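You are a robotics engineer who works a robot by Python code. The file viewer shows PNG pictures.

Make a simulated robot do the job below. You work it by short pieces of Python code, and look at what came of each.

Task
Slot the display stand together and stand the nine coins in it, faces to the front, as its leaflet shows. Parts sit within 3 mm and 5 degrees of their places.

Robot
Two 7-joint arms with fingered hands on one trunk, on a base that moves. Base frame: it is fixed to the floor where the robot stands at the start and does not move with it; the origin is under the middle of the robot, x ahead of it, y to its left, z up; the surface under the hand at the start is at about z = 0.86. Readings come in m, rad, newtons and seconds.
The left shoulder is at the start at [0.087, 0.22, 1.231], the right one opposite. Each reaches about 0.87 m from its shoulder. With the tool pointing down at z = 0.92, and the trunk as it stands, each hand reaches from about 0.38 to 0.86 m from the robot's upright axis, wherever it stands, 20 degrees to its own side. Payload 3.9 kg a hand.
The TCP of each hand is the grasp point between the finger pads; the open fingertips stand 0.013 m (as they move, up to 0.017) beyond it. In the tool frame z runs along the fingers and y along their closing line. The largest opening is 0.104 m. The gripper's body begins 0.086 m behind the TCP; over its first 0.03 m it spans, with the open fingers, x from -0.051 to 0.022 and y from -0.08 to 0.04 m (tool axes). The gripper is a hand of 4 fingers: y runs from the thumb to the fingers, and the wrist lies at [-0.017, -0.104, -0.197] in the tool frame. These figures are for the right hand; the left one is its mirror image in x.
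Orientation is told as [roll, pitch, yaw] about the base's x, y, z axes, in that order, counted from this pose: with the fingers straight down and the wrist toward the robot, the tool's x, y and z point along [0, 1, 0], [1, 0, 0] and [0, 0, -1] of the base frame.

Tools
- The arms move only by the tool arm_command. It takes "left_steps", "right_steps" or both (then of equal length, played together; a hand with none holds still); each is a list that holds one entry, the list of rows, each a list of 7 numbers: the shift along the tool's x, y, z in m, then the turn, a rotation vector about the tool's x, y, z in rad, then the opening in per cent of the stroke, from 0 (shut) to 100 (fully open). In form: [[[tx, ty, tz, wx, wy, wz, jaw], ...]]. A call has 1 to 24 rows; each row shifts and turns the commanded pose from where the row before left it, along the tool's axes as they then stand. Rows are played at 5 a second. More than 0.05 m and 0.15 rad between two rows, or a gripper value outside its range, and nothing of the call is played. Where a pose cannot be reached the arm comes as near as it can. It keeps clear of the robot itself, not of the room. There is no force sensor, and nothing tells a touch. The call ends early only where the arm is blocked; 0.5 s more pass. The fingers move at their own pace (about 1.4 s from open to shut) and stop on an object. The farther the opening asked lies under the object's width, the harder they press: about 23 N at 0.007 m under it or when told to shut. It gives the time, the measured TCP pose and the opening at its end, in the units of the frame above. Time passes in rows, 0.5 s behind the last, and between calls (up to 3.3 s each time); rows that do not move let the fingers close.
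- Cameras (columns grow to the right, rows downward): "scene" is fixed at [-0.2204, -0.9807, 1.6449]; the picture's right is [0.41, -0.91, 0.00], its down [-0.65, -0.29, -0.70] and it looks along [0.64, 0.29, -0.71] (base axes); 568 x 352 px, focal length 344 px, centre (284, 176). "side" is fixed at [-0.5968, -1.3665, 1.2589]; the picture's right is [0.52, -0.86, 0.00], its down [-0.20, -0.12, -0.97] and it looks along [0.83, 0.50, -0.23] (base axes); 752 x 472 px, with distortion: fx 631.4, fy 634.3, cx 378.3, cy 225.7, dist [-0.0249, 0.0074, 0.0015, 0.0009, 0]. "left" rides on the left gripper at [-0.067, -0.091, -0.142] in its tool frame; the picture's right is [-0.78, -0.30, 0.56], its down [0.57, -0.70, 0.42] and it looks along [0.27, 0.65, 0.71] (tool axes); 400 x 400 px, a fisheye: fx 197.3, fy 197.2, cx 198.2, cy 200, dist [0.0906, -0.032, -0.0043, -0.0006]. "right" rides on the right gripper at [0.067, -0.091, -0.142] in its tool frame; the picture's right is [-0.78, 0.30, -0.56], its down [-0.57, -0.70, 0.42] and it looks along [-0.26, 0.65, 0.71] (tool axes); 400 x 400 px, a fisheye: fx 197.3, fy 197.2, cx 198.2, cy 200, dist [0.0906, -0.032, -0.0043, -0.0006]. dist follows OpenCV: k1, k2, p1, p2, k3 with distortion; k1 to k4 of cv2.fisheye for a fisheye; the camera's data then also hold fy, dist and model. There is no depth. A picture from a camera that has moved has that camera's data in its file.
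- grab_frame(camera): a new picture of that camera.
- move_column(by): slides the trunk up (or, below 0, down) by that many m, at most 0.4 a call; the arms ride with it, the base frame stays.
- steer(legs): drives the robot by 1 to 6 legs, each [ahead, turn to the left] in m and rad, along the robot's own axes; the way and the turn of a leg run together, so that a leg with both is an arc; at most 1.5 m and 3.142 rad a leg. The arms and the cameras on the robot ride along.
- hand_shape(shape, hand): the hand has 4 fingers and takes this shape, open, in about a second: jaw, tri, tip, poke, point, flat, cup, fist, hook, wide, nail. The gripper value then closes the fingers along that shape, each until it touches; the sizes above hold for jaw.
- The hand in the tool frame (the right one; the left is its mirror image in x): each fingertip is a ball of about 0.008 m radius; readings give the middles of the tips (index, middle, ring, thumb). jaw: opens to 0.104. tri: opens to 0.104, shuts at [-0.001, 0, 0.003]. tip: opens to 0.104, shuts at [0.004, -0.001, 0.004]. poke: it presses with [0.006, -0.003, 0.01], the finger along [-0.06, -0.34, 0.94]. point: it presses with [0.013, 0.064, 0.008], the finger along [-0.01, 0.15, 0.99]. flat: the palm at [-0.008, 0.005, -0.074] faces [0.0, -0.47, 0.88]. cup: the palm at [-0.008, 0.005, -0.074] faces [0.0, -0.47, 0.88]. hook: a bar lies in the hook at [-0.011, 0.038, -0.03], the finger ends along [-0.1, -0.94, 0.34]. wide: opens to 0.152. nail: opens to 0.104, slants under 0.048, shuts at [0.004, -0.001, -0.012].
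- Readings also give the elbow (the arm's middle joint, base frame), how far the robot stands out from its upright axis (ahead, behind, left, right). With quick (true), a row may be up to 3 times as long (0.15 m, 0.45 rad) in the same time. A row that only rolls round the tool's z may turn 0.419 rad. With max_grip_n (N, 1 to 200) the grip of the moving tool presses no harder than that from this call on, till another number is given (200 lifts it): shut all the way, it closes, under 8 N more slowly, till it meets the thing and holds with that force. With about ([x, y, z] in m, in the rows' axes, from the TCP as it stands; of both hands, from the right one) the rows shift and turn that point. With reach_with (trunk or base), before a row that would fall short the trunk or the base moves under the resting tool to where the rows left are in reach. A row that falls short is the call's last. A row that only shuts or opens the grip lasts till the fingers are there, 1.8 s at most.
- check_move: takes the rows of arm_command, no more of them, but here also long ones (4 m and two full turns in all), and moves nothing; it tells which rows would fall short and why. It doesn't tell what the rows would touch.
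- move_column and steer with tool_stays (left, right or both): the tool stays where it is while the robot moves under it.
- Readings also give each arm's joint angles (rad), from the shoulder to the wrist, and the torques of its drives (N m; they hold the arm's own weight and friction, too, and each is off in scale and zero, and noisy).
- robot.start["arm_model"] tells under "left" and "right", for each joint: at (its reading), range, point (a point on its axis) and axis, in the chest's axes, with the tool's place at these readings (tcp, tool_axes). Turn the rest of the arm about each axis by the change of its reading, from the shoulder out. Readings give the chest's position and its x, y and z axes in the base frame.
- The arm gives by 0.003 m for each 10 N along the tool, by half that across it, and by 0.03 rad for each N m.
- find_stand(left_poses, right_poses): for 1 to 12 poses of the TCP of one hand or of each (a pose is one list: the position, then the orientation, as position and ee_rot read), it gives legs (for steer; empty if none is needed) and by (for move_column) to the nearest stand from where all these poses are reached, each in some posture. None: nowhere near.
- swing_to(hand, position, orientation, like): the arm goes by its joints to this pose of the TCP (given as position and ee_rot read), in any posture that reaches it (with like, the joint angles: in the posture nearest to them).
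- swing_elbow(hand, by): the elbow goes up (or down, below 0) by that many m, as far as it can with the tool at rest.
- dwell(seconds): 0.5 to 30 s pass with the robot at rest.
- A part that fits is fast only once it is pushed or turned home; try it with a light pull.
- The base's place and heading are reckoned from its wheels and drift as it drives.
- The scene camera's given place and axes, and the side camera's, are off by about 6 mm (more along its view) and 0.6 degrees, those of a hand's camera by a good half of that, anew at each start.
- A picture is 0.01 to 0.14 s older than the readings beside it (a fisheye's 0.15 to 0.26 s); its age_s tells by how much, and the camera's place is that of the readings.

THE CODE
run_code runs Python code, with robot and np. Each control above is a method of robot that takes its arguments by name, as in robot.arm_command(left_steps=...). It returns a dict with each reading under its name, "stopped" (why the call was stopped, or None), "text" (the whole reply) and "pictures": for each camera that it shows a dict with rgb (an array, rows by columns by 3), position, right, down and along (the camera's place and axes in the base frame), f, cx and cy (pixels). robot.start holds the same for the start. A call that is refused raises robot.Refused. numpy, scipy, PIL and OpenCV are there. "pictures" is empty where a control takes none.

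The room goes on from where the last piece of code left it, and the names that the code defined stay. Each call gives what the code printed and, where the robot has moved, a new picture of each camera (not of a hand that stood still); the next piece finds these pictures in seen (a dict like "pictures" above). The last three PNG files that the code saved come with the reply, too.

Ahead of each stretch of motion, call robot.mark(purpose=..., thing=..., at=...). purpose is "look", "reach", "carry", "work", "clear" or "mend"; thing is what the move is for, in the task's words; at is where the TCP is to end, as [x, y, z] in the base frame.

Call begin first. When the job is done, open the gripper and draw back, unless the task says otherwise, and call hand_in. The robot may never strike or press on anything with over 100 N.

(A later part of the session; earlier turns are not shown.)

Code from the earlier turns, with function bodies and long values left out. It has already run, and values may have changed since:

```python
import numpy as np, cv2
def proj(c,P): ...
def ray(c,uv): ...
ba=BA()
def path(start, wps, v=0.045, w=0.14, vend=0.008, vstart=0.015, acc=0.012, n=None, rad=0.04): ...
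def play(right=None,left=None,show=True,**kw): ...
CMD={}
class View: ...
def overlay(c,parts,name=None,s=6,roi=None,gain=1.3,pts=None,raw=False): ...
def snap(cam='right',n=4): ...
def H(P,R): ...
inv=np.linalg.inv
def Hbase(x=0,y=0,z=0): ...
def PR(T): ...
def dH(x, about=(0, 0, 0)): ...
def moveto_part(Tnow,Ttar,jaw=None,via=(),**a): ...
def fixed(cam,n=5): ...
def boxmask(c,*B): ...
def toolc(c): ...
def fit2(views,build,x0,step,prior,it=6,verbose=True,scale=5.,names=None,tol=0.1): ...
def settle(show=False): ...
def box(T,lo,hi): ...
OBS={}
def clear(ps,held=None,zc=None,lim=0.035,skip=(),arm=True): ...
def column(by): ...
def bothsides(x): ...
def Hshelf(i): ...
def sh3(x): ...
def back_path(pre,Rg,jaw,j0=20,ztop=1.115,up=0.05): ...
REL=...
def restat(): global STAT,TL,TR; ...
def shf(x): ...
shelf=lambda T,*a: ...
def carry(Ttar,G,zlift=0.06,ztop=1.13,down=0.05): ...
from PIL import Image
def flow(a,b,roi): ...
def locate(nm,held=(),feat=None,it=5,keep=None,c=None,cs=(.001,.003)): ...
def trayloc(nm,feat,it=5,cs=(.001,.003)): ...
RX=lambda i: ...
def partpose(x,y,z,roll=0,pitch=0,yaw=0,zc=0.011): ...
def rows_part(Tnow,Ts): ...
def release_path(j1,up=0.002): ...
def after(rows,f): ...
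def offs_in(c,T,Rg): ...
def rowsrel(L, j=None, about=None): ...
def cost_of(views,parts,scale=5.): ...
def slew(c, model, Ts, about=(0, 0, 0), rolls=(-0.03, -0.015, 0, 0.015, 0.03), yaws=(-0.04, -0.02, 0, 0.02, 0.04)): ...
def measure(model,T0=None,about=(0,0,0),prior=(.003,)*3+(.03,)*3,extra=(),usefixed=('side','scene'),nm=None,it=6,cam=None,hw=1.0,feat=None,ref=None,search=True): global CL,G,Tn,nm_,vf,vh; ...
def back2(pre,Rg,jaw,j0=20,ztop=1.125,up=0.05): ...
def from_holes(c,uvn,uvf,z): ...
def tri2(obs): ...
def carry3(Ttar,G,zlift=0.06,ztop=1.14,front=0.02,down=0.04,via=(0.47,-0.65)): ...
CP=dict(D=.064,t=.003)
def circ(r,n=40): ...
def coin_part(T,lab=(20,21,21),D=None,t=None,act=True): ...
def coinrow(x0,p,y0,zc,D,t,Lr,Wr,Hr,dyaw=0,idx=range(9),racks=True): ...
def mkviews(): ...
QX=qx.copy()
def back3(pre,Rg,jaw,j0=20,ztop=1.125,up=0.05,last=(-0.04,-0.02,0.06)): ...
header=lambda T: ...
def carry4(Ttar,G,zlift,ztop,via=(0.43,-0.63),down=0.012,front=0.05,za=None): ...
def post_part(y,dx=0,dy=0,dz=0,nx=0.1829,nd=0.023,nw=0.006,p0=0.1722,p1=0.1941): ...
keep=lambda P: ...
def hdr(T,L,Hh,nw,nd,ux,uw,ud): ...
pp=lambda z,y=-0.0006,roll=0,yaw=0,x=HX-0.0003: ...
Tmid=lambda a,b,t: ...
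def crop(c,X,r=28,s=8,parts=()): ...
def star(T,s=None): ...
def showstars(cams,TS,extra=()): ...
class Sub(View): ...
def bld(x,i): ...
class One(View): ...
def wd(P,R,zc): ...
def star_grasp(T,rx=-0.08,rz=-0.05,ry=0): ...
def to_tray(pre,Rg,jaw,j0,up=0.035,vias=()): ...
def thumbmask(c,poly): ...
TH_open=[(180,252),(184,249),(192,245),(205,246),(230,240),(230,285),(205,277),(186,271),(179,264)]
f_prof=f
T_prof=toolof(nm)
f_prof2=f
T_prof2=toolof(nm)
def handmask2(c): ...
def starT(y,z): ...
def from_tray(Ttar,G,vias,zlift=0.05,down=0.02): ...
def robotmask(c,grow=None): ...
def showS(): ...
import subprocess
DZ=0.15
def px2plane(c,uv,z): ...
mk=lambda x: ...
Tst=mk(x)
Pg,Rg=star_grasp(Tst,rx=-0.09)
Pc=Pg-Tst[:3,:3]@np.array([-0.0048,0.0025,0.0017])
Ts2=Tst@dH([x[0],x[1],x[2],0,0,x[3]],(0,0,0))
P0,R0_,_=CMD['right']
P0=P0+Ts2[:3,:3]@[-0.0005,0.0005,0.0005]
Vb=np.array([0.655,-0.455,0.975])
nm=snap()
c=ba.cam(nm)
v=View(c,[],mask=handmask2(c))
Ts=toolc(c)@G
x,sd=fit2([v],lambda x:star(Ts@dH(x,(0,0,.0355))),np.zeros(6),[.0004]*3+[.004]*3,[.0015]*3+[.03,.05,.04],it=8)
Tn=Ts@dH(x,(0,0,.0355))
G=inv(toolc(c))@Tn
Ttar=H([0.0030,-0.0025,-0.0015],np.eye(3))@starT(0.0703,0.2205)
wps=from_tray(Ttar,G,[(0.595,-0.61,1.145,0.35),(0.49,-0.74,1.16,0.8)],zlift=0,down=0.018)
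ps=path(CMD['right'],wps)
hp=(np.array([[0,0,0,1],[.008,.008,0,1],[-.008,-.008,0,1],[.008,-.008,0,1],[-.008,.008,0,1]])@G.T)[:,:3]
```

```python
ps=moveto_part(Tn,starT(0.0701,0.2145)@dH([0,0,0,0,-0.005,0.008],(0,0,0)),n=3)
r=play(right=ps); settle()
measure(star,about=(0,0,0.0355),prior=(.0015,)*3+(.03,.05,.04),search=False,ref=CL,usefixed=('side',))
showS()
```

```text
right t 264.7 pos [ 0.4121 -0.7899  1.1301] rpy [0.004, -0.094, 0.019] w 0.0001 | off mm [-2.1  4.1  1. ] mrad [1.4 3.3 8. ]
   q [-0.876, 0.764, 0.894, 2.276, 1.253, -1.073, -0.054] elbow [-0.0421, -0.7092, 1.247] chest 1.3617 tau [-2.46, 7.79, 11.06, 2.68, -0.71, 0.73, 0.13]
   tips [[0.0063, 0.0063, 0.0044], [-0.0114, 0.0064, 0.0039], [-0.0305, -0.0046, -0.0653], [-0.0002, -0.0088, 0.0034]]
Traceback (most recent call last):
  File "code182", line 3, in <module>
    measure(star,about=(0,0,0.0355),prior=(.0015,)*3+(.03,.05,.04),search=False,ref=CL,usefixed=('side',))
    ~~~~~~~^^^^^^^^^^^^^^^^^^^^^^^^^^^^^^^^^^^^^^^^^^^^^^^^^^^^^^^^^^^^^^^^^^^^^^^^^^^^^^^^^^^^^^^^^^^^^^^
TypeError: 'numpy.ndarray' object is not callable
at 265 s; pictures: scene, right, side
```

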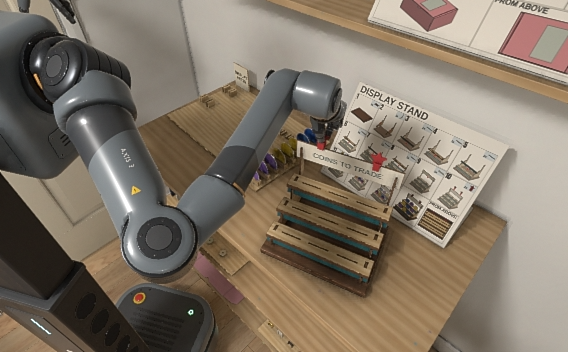

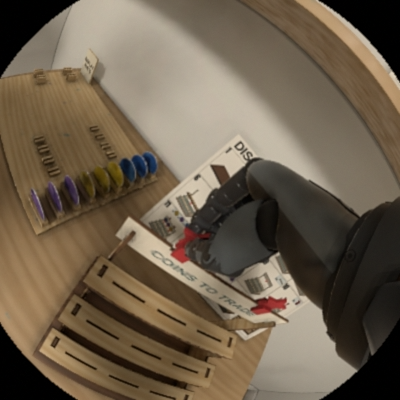

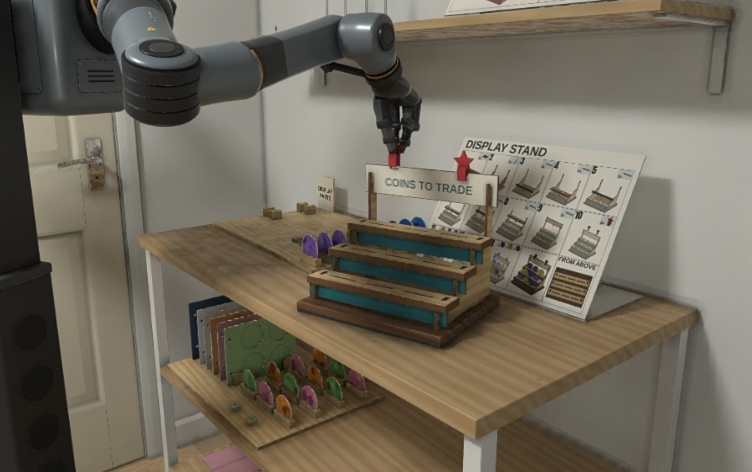

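```python
import re,glob
defs={}
for fn in sorted(glob.glob('/workdir/runs/start0/lib*.py'),key=lambda s:int(re.findall(r'lib(\d*)',s)[0] or 0)):
    src=open(fn).read()
    for m in re.finditer(r'^def (\w+)\(',src,re.M): defs[m.group(1)]=fn
    for m in re.finditer(r'^(\w+)\s*=\s*lambda',src,re.M): defs[m.group(1)]=fn
print([(k,v,type(globals().get(k))) for k,v in defs.items() if not callable(globals().get(k))])
print(sorted(defs))
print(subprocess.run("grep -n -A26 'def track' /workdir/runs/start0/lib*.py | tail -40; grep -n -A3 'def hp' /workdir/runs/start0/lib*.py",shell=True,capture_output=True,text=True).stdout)
```

```text
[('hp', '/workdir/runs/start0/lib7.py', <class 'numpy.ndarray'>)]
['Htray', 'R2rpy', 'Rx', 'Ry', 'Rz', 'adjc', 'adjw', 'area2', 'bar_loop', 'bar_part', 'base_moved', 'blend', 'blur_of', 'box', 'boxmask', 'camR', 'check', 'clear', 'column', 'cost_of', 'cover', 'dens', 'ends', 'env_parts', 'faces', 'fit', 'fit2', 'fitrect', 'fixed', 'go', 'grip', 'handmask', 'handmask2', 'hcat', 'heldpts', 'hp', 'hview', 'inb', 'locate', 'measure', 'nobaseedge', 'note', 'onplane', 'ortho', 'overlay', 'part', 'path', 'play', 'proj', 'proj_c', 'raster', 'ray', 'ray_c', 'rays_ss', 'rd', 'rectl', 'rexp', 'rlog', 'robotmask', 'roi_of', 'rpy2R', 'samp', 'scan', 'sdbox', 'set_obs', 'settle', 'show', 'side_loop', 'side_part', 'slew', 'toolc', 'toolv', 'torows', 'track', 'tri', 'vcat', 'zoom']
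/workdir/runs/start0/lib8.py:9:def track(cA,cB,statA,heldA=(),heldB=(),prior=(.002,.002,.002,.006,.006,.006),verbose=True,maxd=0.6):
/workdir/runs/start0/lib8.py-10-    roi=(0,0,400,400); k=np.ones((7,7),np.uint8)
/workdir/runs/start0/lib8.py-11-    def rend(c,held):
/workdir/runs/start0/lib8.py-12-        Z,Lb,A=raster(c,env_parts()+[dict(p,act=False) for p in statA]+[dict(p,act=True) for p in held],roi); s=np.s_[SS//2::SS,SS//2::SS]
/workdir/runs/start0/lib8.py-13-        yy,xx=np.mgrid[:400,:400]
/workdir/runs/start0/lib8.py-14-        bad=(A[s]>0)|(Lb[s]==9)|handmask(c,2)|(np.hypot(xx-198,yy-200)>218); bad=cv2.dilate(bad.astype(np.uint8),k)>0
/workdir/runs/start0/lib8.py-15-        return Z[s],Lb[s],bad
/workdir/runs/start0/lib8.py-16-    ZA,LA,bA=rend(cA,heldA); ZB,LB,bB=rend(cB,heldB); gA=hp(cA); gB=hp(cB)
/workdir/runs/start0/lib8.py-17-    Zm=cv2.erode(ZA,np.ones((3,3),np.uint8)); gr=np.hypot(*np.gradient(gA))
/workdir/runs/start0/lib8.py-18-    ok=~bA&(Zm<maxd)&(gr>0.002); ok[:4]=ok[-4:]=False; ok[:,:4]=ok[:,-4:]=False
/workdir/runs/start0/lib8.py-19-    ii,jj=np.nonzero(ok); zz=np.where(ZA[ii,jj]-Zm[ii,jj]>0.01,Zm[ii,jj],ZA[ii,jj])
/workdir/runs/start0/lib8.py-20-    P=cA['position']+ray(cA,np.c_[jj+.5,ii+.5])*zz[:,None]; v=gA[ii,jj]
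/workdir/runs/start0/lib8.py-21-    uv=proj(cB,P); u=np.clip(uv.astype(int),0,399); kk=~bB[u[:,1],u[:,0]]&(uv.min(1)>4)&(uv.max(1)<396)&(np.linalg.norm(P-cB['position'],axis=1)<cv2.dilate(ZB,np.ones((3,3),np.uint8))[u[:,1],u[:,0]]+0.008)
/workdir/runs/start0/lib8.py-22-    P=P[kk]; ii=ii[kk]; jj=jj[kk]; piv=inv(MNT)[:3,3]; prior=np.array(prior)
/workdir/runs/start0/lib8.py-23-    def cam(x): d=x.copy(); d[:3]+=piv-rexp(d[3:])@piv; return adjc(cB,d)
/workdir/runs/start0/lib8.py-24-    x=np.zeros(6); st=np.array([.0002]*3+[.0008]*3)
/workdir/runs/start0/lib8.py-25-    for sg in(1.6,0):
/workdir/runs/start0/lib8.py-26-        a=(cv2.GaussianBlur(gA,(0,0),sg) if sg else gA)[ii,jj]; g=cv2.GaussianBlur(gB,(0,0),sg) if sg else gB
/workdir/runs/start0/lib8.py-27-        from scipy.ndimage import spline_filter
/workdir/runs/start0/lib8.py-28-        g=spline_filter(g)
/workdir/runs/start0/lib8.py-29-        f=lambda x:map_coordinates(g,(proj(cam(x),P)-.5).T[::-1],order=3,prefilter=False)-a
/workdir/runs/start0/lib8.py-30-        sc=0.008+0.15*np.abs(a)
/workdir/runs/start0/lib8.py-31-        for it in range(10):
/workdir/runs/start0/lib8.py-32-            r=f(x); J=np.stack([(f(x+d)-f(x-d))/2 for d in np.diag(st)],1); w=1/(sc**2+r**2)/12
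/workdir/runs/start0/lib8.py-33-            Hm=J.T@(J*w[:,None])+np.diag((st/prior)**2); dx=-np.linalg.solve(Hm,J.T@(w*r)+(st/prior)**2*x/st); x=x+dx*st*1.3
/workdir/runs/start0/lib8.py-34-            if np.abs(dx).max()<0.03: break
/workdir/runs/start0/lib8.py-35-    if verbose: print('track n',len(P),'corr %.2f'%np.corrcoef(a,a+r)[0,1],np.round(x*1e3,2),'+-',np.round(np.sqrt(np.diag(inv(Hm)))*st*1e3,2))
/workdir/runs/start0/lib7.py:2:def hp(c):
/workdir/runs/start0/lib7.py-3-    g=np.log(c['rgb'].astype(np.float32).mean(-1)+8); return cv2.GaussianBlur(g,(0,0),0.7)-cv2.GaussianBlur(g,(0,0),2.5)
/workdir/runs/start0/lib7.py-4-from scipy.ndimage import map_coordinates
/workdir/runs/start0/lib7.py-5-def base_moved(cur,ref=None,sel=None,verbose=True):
at 265 s; pictures: none, as the robot has not moved
```

```python
def hp(c):
    g=np.log(c['rgb'].astype(np.float32).mean(-1)+8); return cv2.GaussianBlur(g,(0,0),0.7)-cv2.GaussianBlur(g,(0,0),2.5)
measure(star,about=(0,0,0.0355),prior=(.0015,)*3+(.03,.05,.04),search=False,ref=CL,usefixed=('side',))
showS()
```

```text
track n 38004 corr 0.96 [-0.21 -2.27  0.1  -2.46  1.   -1.36] +- [0.04 0.03 0.04 0.16 0.17 0.13]
it 3 rms [3.2] 
   cam [ 0.3  0.1 -0.3  1.5 -0.9  0.9]
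pred [ 92.27  69.14 214.1    4.18  -3.2   10.34] tool-reading [1.3 1.3 1.2]
it 5 rms [3.9, 5.2] -0.30(0.29) -0.01(0.19) -0.04(0.24) 0.58(7.47) 25.78(8.98) -18.27(14.69)
pose [ 91.06  69.14 214.07   4.66  22.62  -7.88]
at 265 s; pictures: a.png, b.png
```

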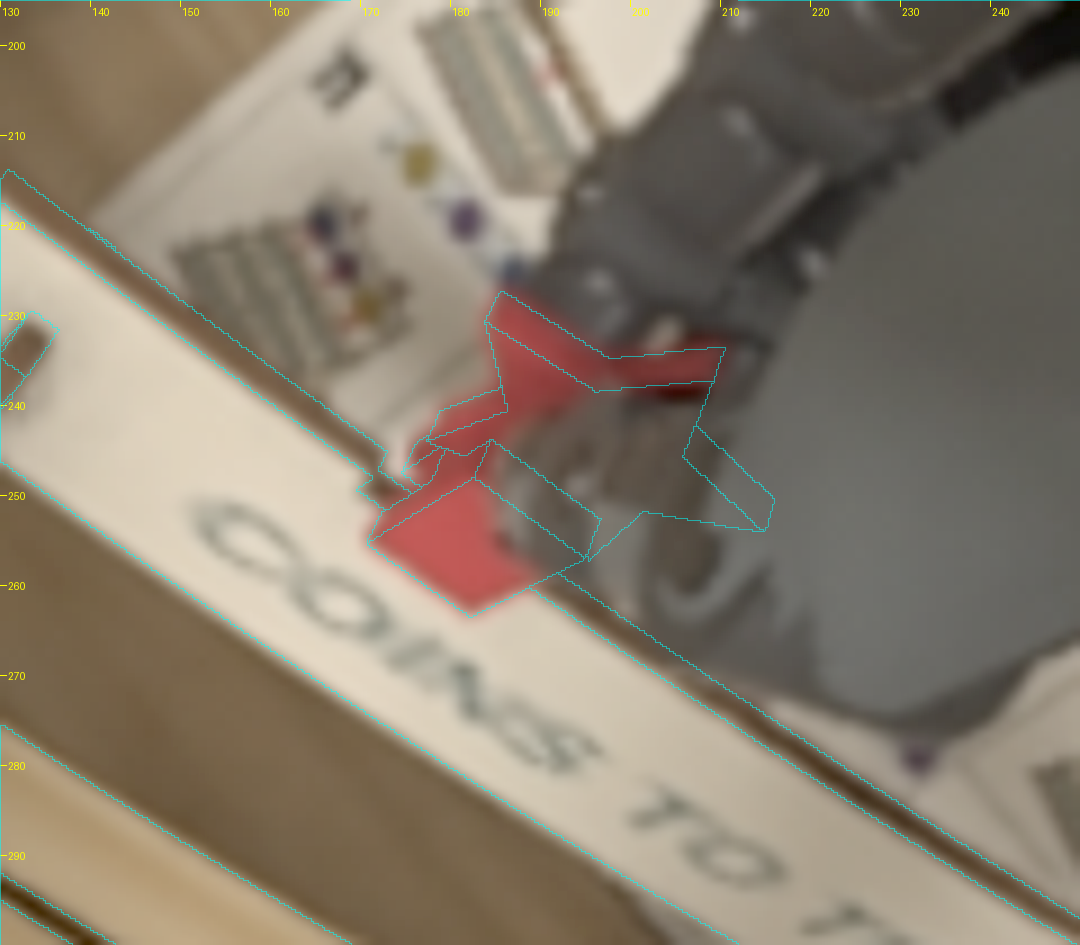

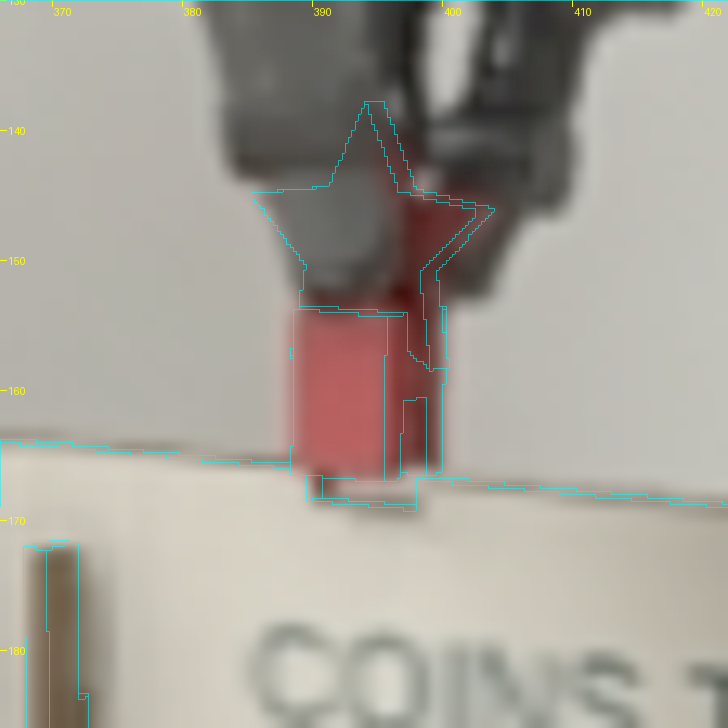

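```python
ps=rowsrel([(1.9,0.9,-0.3),(2.1,1.0,-3.0)])
r=play(right=ps); settle()
measure(star,about=(0,0,0.0355),prior=(.001,)*3+(.015,.012,.03),search=False,ref=CL,usefixed=('side',))
showS()
```

```text
right t 266.1 pos [ 0.4137 -0.7889  1.1269] rpy [0.004, -0.093, 0.018] w 0.0003 | off mm [-2.7  4.2  0.8] mrad [1.4 4.3 7. ]
   q [-0.873, 0.764, 0.881, 2.272, 1.244, -1.066, -0.052] elbow [-0.0413, -0.7119, 1.2498] chest 1.3617 tau [-2.77, 7.78, 10.7, 2.81, -0.79, 0.76, 0.15]
   tips [[0.0063, 0.0063, 0.0044], [-0.0114, 0.0064, 0.0039], [-0.0305, -0.0046, -0.0653], [-0.0002, -0.0088, 0.0034]]
track n 39727 corr 0.98 [ 0.53 -0.82  0.33  0.4  -0.3   0.12] +- [0.03 0.02 0.03 0.14 0.16 0.12]
it 2 rms [3.2] 
   cam [-0.1 -0.1  0.1 -0.7  0.  -0.3]
pred [ 92.81  69.79 210.71   4.64  22.96  -7.97] tool-reading [1.  0.1 0.4]
it 4 rms [3.8, 5.6] 0.12(0.25) -0.03(0.19) -0.27(0.24) 11.69(6.83) 3.22(7.24) -2.89(12.45)
pose [ 92.81  70.17 210.44  16.31  26.14 -10.99]
at 267 s; pictures: scene, right, side, a.png, b.png
```

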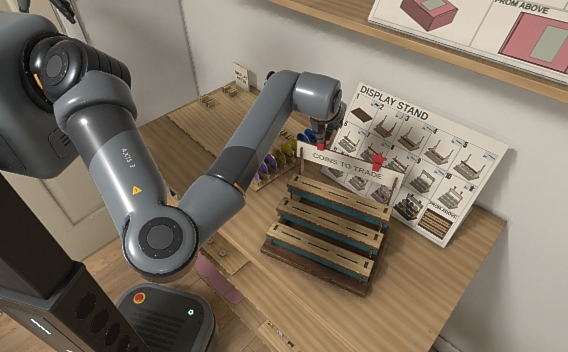

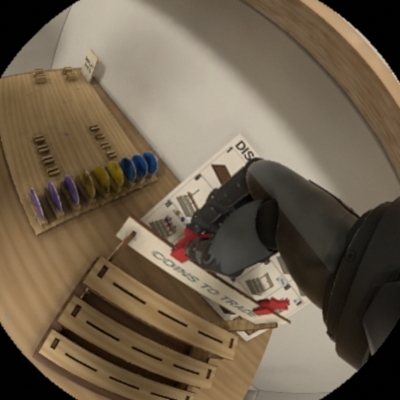

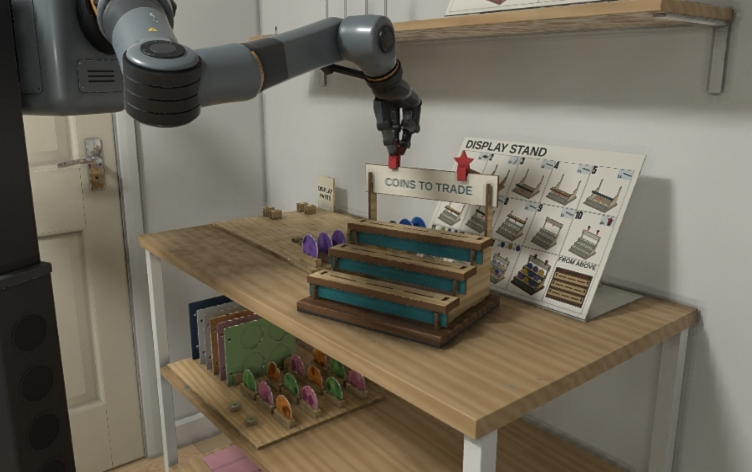

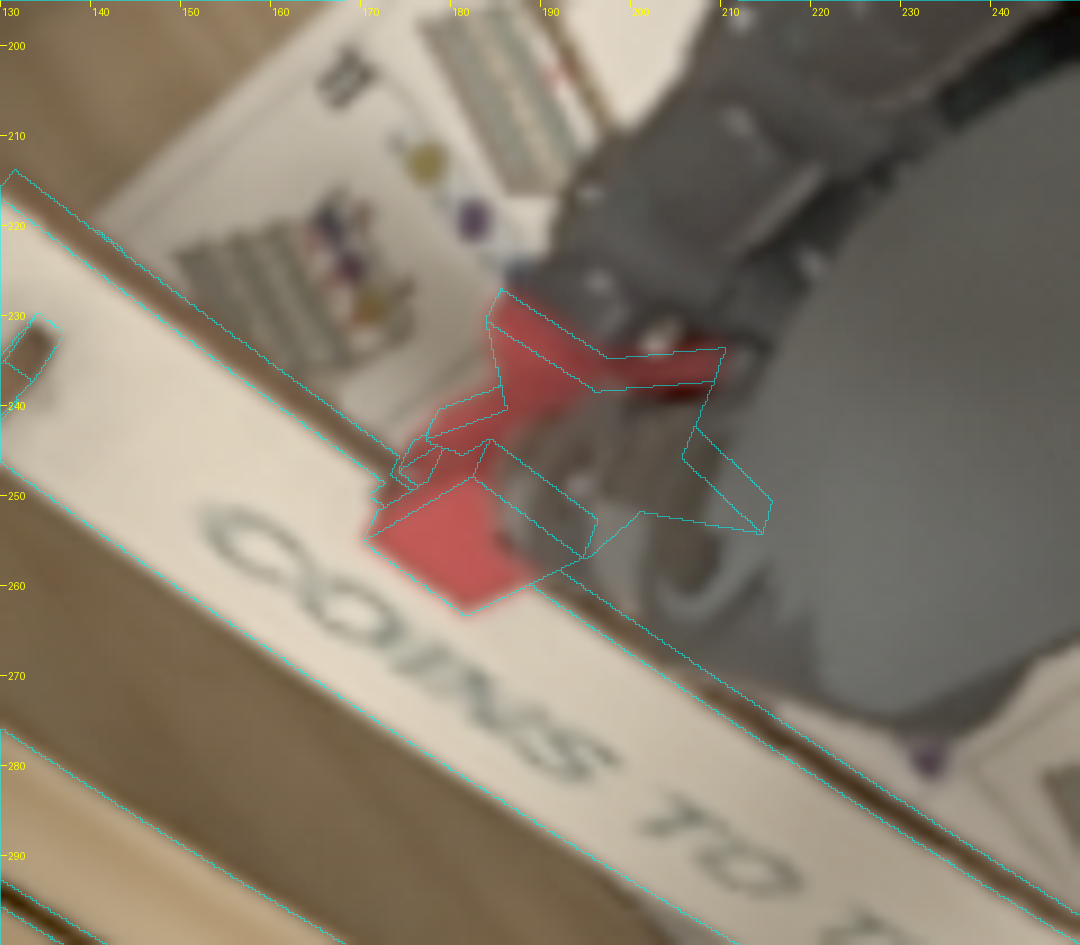

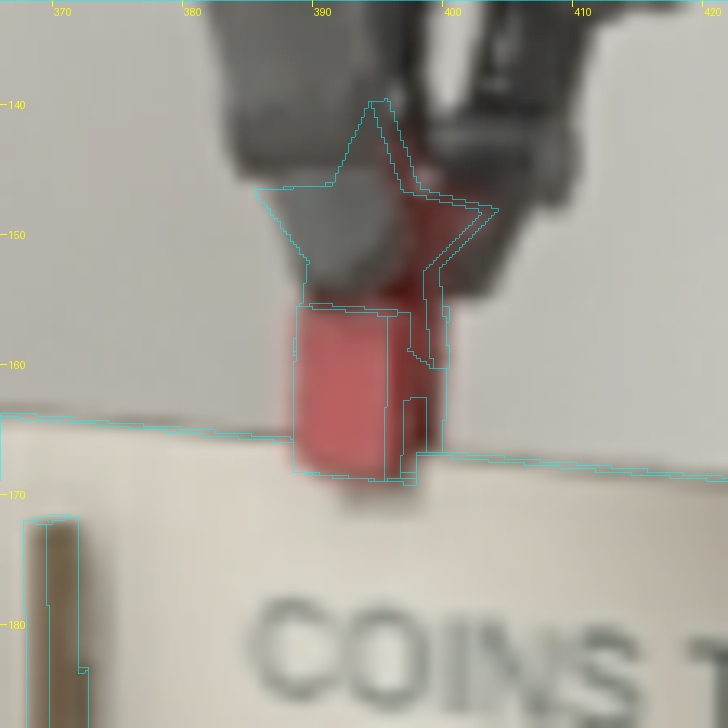

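```python
ps=rowsrel([(0.8,-0.1,-1.0),(0.8,-0.1,-4.0),(0.8,-0.1,-7.5)])
r=play(right=ps); settle()
measure(star,about=(0,0,0.0355),prior=(.001,)*3+(.015,.012,.03),search=False,ref=CL,usefixed=('side',))
showS()
```

```text
right t 267.5 pos [ 0.4162 -0.7897  1.1186] rpy [0.006, -0.093, 0.017] w 0.0003 | off mm [-0.9  3.5  0. ] mrad [3.3 4.4 6.2]
   q [-0.866, 0.763, 0.859, 2.262, 1.23, -1.052, -0.058] elbow [-0.0383, -0.7085, 1.2446] chest 1.3617 tau [-2.62, 7.78, 10.94, 3.0, -0.8, 0.79, 0.15]
   tips [[0.0063, 0.0063, 0.0044], [-0.0114, 0.0064, 0.0039], [-0.0305, -0.0046, -0.0653], [-0.0002, -0.0088, 0.0034]]
track n 39385 corr 0.97 [-0.34 -1.59 -0.42  0.42 -0.8  -0.34] +- [0.03 0.02 0.03 0.14 0.16 0.12]
it 1 rms [3.2] 
   cam [-0.  -0.   0.  -0.1  0.1 -0.1]
pred [ 94.12  69.94 203.12  15.85  26.12 -10.64] tool-reading [0.6 1.3 0.9]
it 5 rms [4.0, 5.0] 0.27(0.25) -0.13(0.18) -0.09(0.23) 2.45(6.77) -1.89(7.68) 9.53(15.00)
pose [ 94.45  69.89 203.03  18.42  24.14  -1.16]
at 268 s; pictures: scene, right, side, a.png, b.png
```

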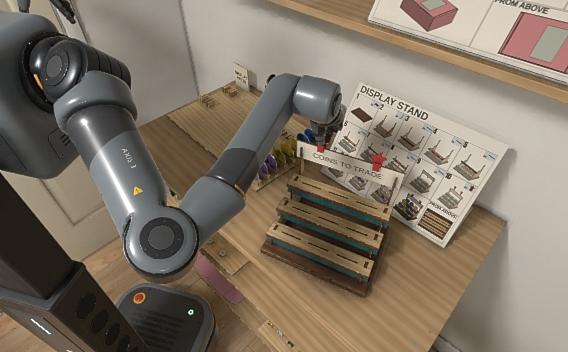

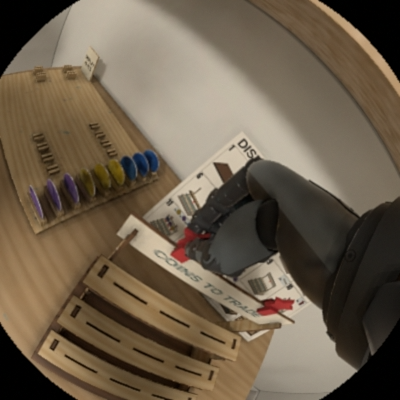

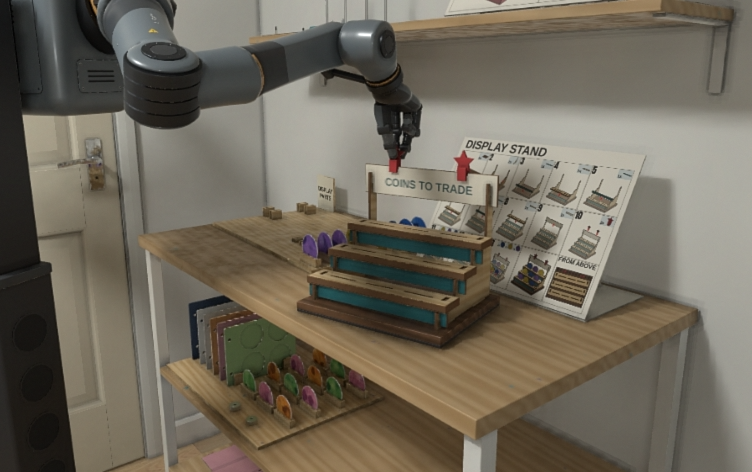

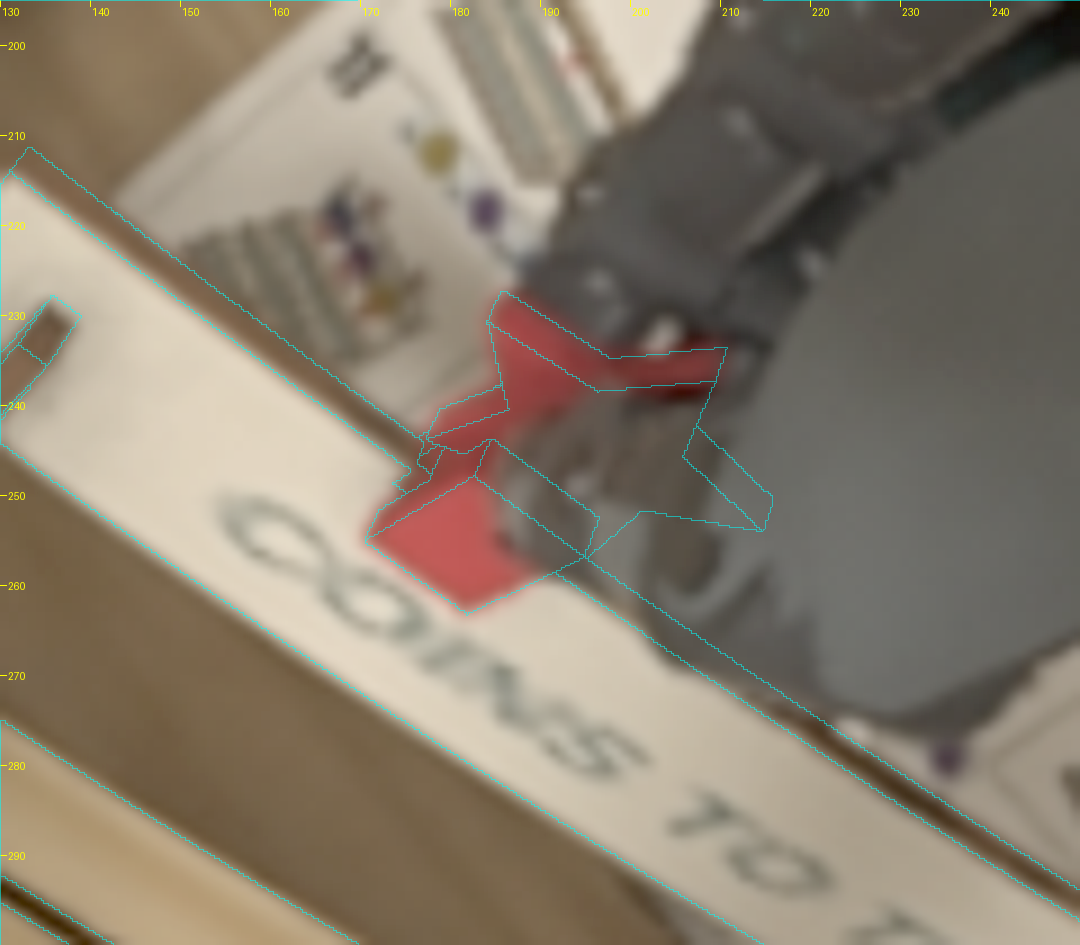

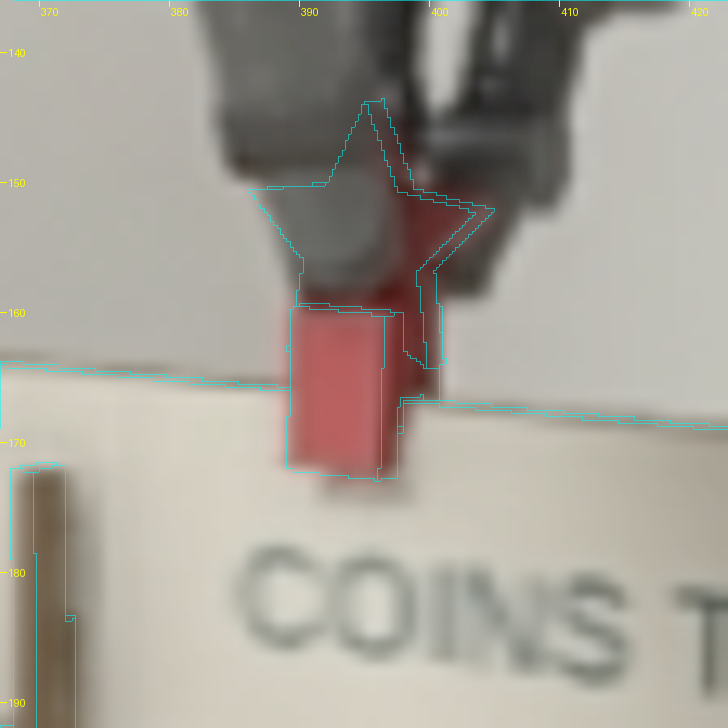

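```python
ps=rowsrel([(-0.4,0.2,-3.0),(-0.6,0.3,-5.5)])
r=play(right=ps); settle()
measure(star,about=(0,0,0.0355),prior=(.001,)*3+(.015,.012,.03),search=False,ref=CL,usefixed=('side',))
showS()
```

```text
right t 268.9 pos [ 0.4152 -0.7883  1.1143] rpy [0.002, -0.099, 0.01] w 0.0004 | off mm [-1.4  4.6  1.2] mrad [-0.6 -1.7 -1.2]
   q [-0.866, 0.754, 0.843, 2.265, 1.208, -1.04, -0.051] elbow [-0.0398, -0.7083, 1.2424] chest 1.3619 tau [-3.61, 7.52, 9.09, 2.26, -0.67, 0.46, 0.16]
   tips [[0.0063, 0.0063, 0.0044], [-0.0114, 0.0064, 0.0039], [-0.0305, -0.0046, -0.0653], [-0.0002, -0.0088, 0.0034]]
track n 40453 corr 0.98 [ 0.38 -1.33  0.81 -0.96 -0.75  0.4 ] +- [0.03 0.02 0.03 0.15 0.16 0.13]
it 2 rms [3.2] 
   cam [ 0.1  0.1 -0.3  1.2  0.3  0.6]
pred [ 94.53  70.2  199.33  17.08  17.48  -5.77] tool-reading [1.3 0.2 0.6]
it 2 rms [3.9, 4.8] -0.06(0.26) -0.00(0.18) 0.15(0.21) -6.47(7.17) 0.36(8.03) -4.79(16.33)
pose [ 94.46  69.97 199.47  10.57  17.91 -10.5 ]
at 269 s; pictures: scene, right, side, a.png, b.png
```

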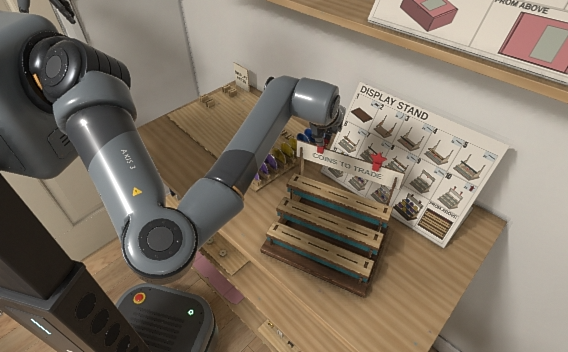

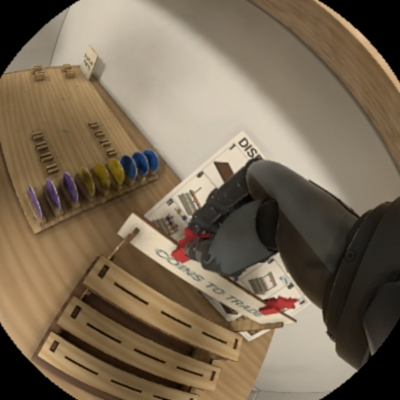

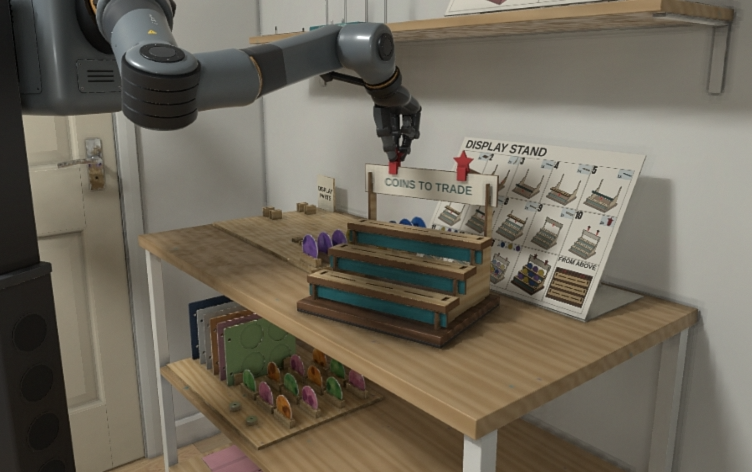

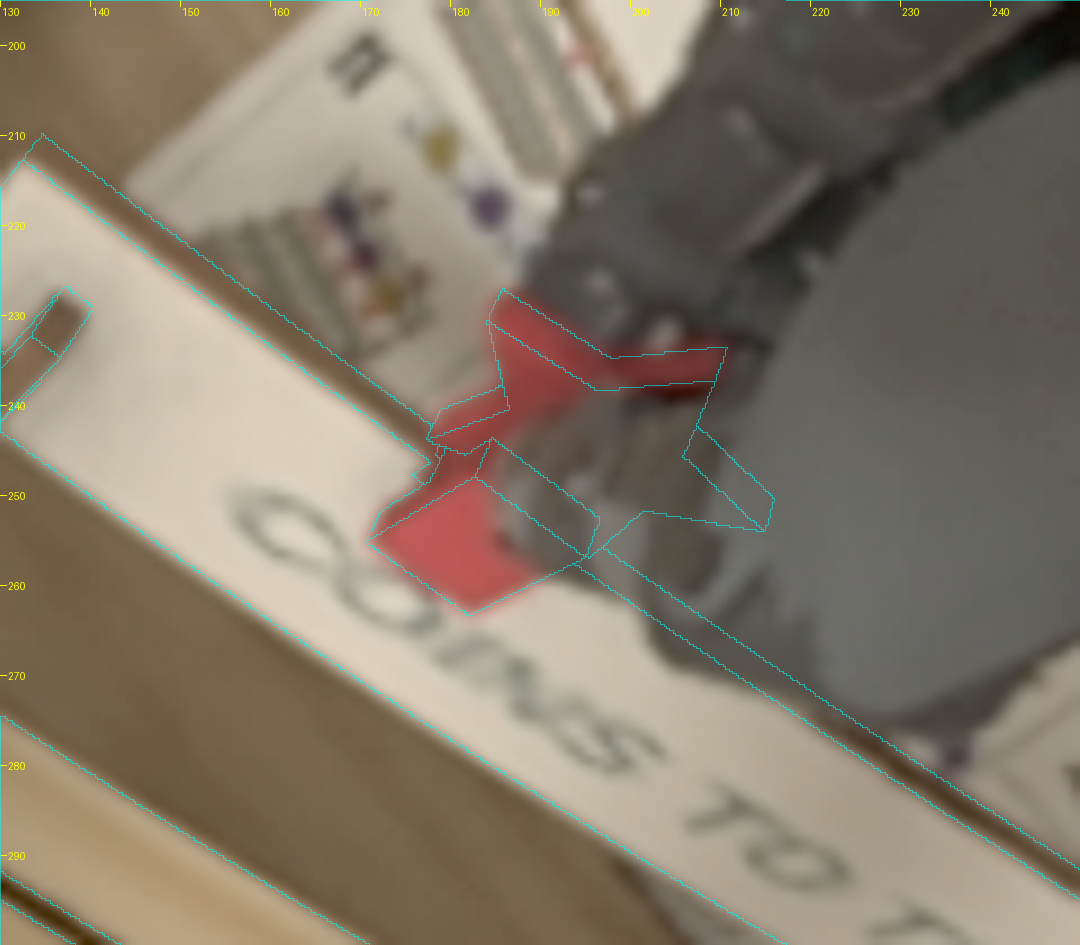

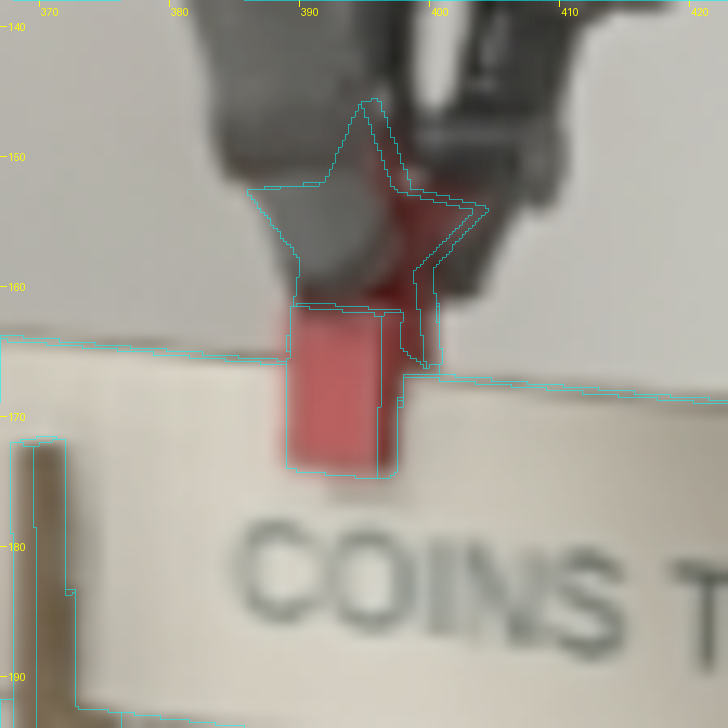

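```python
T2=Hbase(0.0940,0.0700,0.1995)
REL.append(('star',inv(Hbase())@T2)); restat()
OBS['star1']=box(Hbase(),(0.085,-0.090,0.198),(0.102,-0.050,0.251)); OBS['star2']=box(Hbase(),(0.085,0.050,0.198),(0.102,0.090,0.251))
def prof(f,T,s=12,r=48):
    ctr=(T@[0,0.005,-0.035,1])[:3]; u=proj(f,ctr[None])[0]; x0,y0=int(u[0]-r),int(u[1]-r)
    im=cv2.resize(np.clip((f['rgb'][y0:y0+2*r,x0:x0+2*r]/255.)**0.6*255,0,255).astype(np.uint8),None,fx=s,fy=s,interpolation=cv2.INTER_CUBIC)
    for y in range(-60,61,10):
        for z in range(-100,21,10):
            p=(proj(f,(T@[0,y*1e-3,z*1e-3,1])[None,:3])[0]-[x0,y0])*s
            cv2.circle(im,tuple(int(a) for a in p),3 if (y==0 or z==0) else 2,(255,0,0) if (y==0 or z==0) else (0,255,255),-1)
    d=(inv(T)@np.r_[f['position'],1])[:3]; print('view dir in tool',np.round(d/np.linalg.norm(d),2),np.linalg.norm(d))
    return im
Image.fromarray(np.hstack([prof(f_prof,T_prof,8),prof(f_prof2,T_prof2,8)])).save('a.png')
print(CP); print(QX)
for k,T in REL: print(k,np.round(T[:3,3]*1e3,1))
for k in ('postL','shelf3','riser3','header','shelf2'): print(k,np.round((inv(Hbase())@inv(OBS[k][0])@np.r_[OBS[k][1],1])[:3]*1e3,1),np.round(np.array(OBS[k][2])*1e3,1))
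```

```text
view dir in tool [-0.93 -0.3  -0.2 ] 1.7535256062735627
view dir in tool [-0.93 -0.28 -0.22] 1.7579759596437898
{'D': 0.0626, 't': 0.0022}
[ 0.0215  0.0371 -0.4971  0.8983  0.0626  0.002   0.0674  0.0138  0.0187 -0.002 ]
side [-89.2 120.1   0. ]
side [ -89.4 -120.2    0. ]
riser [-80.   -0.2   5.2]
shelf [-60.   -0.2  27.2]
riser [-20.   -0.4  40.4]
shelf [ 0.  -0.1 62.2]
riser [39.8 -0.1 75.4]
shelf [60.2  0.  97.2]
header [ 93.3   0.  161. ]
star [ 93.7 -70.  199.6]
star [ 94.   70.  199.5]
postL [ 94.5 120.  100. ] [ 11.5   2.  100. ]
shelf3 [ 55.3   0.  104.1] [ 22.2 134.    7.1]
riser3 [40.   0.  86.2] [  2.  135.   11.3]
header [ 93.5   0.  187.5] [  2.5 135.   26.5]
shelf2 [-5.  -0.  69.1] [ 22.2 134.    7.1]
at 269 s; pictures: a.png
```

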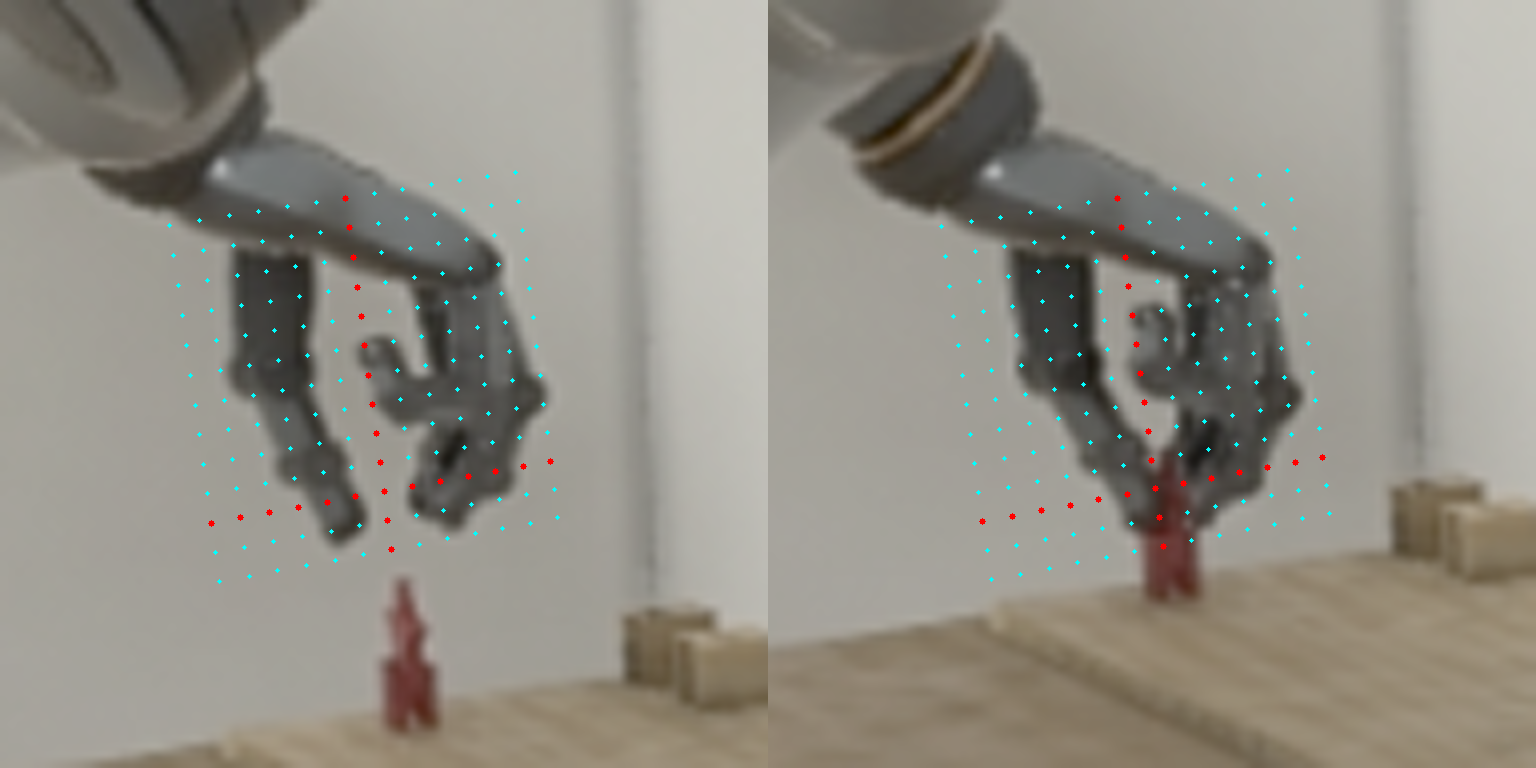

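```python
c=CL; Tt=toolc(c); fS=fixed('side'); fC=fixed('scene')
def zoomg(f,ctr,r,s,g=0.55):
    u=proj(f,np.array(ctr)[None])[0]; x0,y0=int(u[0]-r),int(u[1]-r)
    im=cv2.resize(np.clip((f['rgb'][y0:y0+2*r,x0:x0+2*r]/255.)**g*255,0,255).astype(np.uint8),None,fx=s,fy=s,interpolation=cv2.INTER_CUBIC)
    return im,(lambda X:(proj(f,np.atleast_2d(X))-[x0,y0])*s)
def gridon(im,m,T,xp,ys=range(-10,61,10),zs=range(-90,21,10)):
    for y in ys:
        for z in zs:
            p=m((T@[xp,y*1e-3,z*1e-3,1])[:3])[0]; cv2.circle(im,tuple(int(a) for a in p),3 if (y==0 or z==0) else 2,(255,0,0) if (y==0 or z==0) else (0,255,255),-1)
    return im
im,m=zoomg(c,(Tt@[0.01,0.03,-0.035,1])[:3],60,9); gridon(im,m,Tt,0.016); Image.fromarray(im).save('a.png')
im,m=zoomg(fS,(Tt@[0,0.01,-0.035,1])[:3],40,13); Image.fromarray(im).save('b.png')
d=(inv(Tt)@np.r_[fS['position'],1])[:3]; print(d/np.linalg.norm(d))
```

```text
[-0.475  -0.8556 -0.2058]
at 269 s; pictures: a.png, b.png
```

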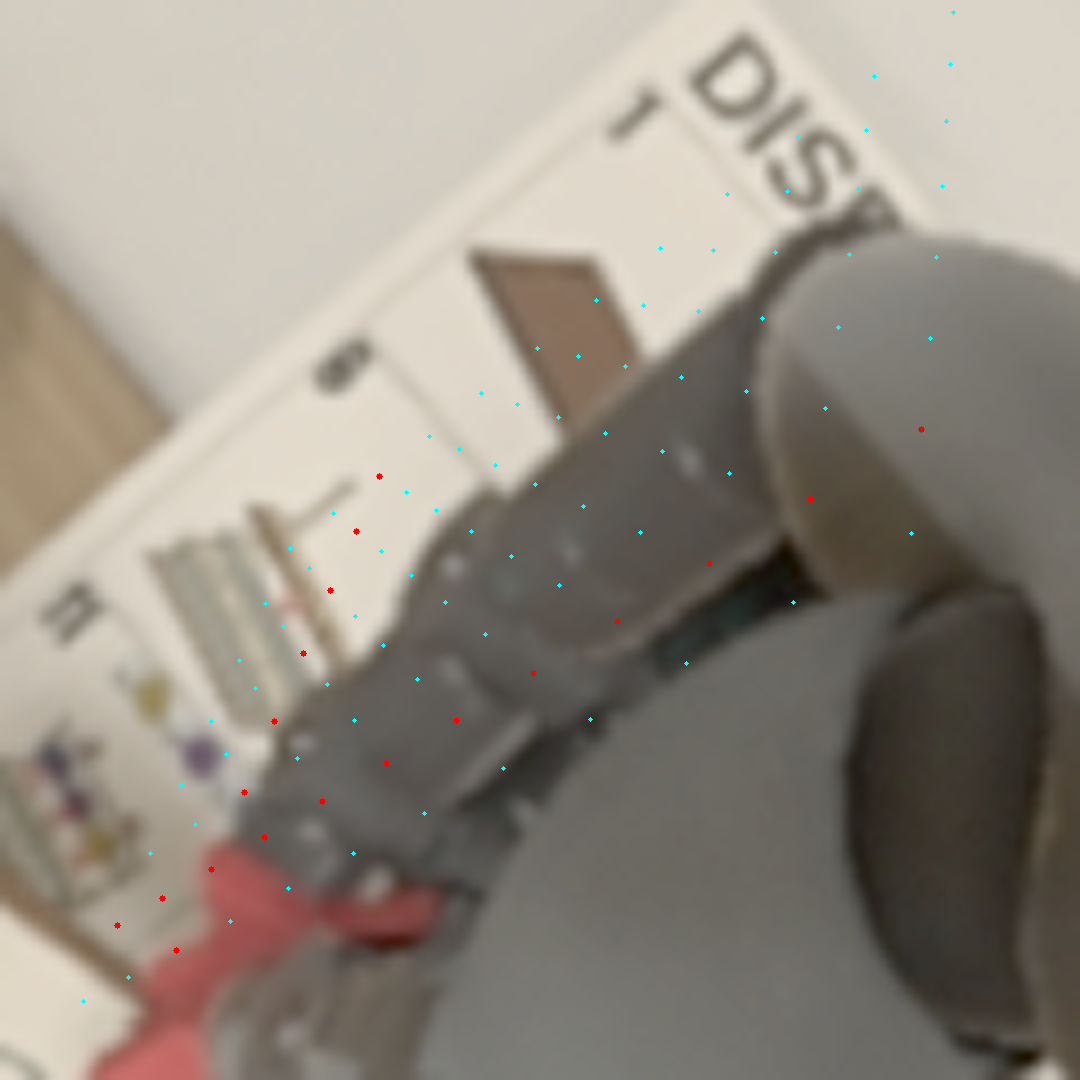

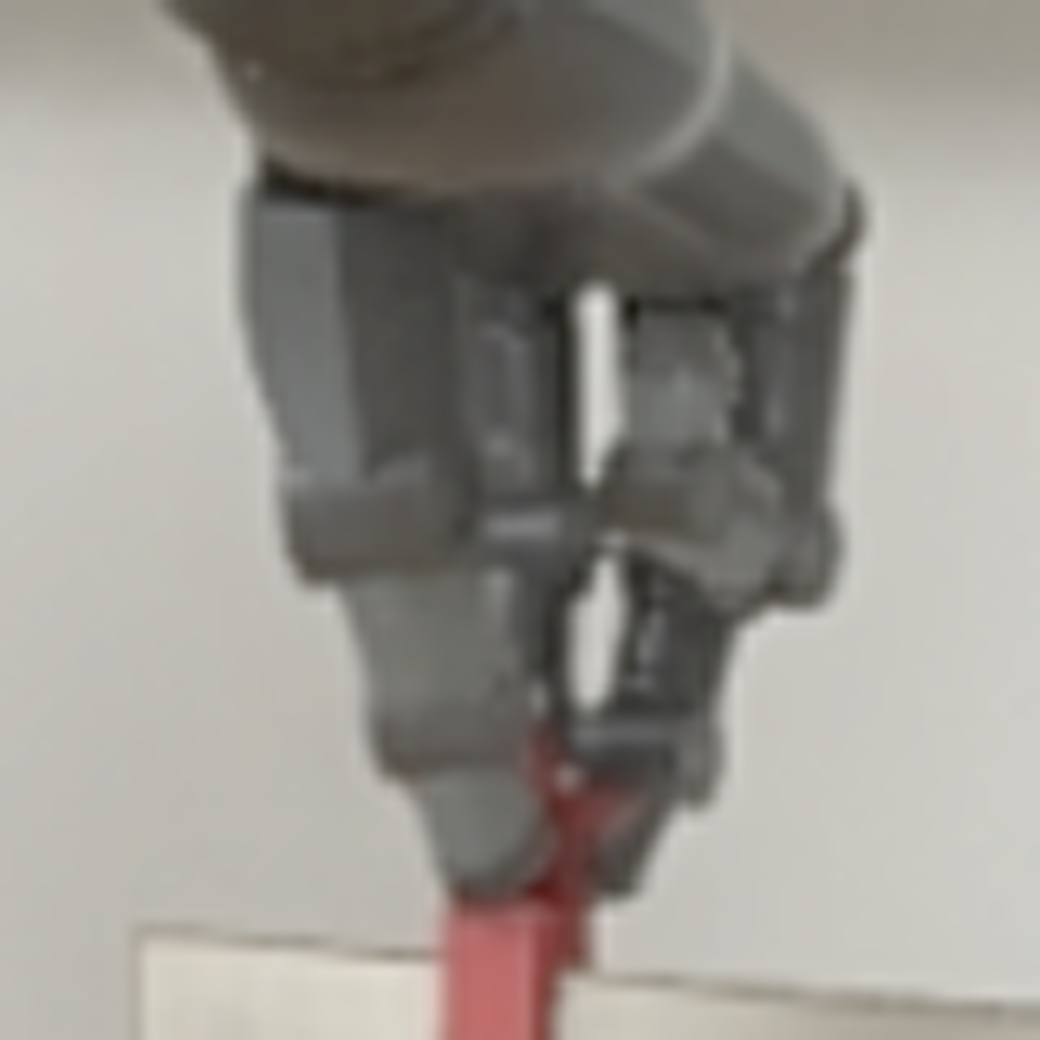

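```python
def toolray(f,T,uv):
    o=(inv(T)@np.r_[f['position'],1])[:3]; d=T[:3,:3].T@ray(f,np.array([uv],float))[0]; return o,d
def onx(f,T,uv,xs):
    o,d=toolray(f,T,uv); return [np.round((o+d*(x*1e-3-o[0])/d[0])*1e3,1).tolist() for x in xs]
def org(f,ctr,r): u=proj(f,np.array(ctr)[None])[0]; return np.array([int(u[0]-r),int(u[1]-r)])
o1=org(fS,(Tt@[0,0.01,-0.035,1])[:3],40); o2=org(c,(Tt@[0.01,0.03,-0.035,1])[:3],60)
print('side ringPIP',onx(fS,Tt,o1+np.array([812,555])/13,(-40,-43,-46)))
print('side midDIP',onx(fS,Tt,o1+np.array([700,765])/13,(-16,-19,-22)))
print('hand idxPIP',onx(c,Tt,o2+np.array([450,565])/9,(16,18,20,22)))
print('hand idxDIP',onx(c,Tt,o2+np.array([300,745])/9,(13,15,17)))
ims=[]
for f,T in((f_prof,T_prof),(f_prof2,T_prof2)):
    im,m=zoomg(f,(T@[-0.01,0.025,-0.025,1])[:3],20,20,0.5); ims.append(gridon(im,m,T,-0.018,zs=range(-60,21,10)))
Image.fromarray(np.hstack(ims)).save('a.png')
```

```text
side ringPIP [[-40.0, 17.4, -32.2], [-43.0, 11.5, -33.4], [-46.0, 5.6, -34.6]]
side midDIP [[-16.0, 27.6, 0.9], [-19.0, 21.8, -0.5], [-22.0, 16.1, -1.8]]
hand idxPIP [[16.0, 26.5, -28.0], [18.0, 22.0, -32.4], [20.0, 17.6, -36.7], [22.0, 13.1, -41.1]]
hand idxDIP [[13.0, 18.0, -1.8], [15.0, 14.1, -6.8], [17.0, 10.1, -11.9]]
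at 269 s; pictures: a.png
```

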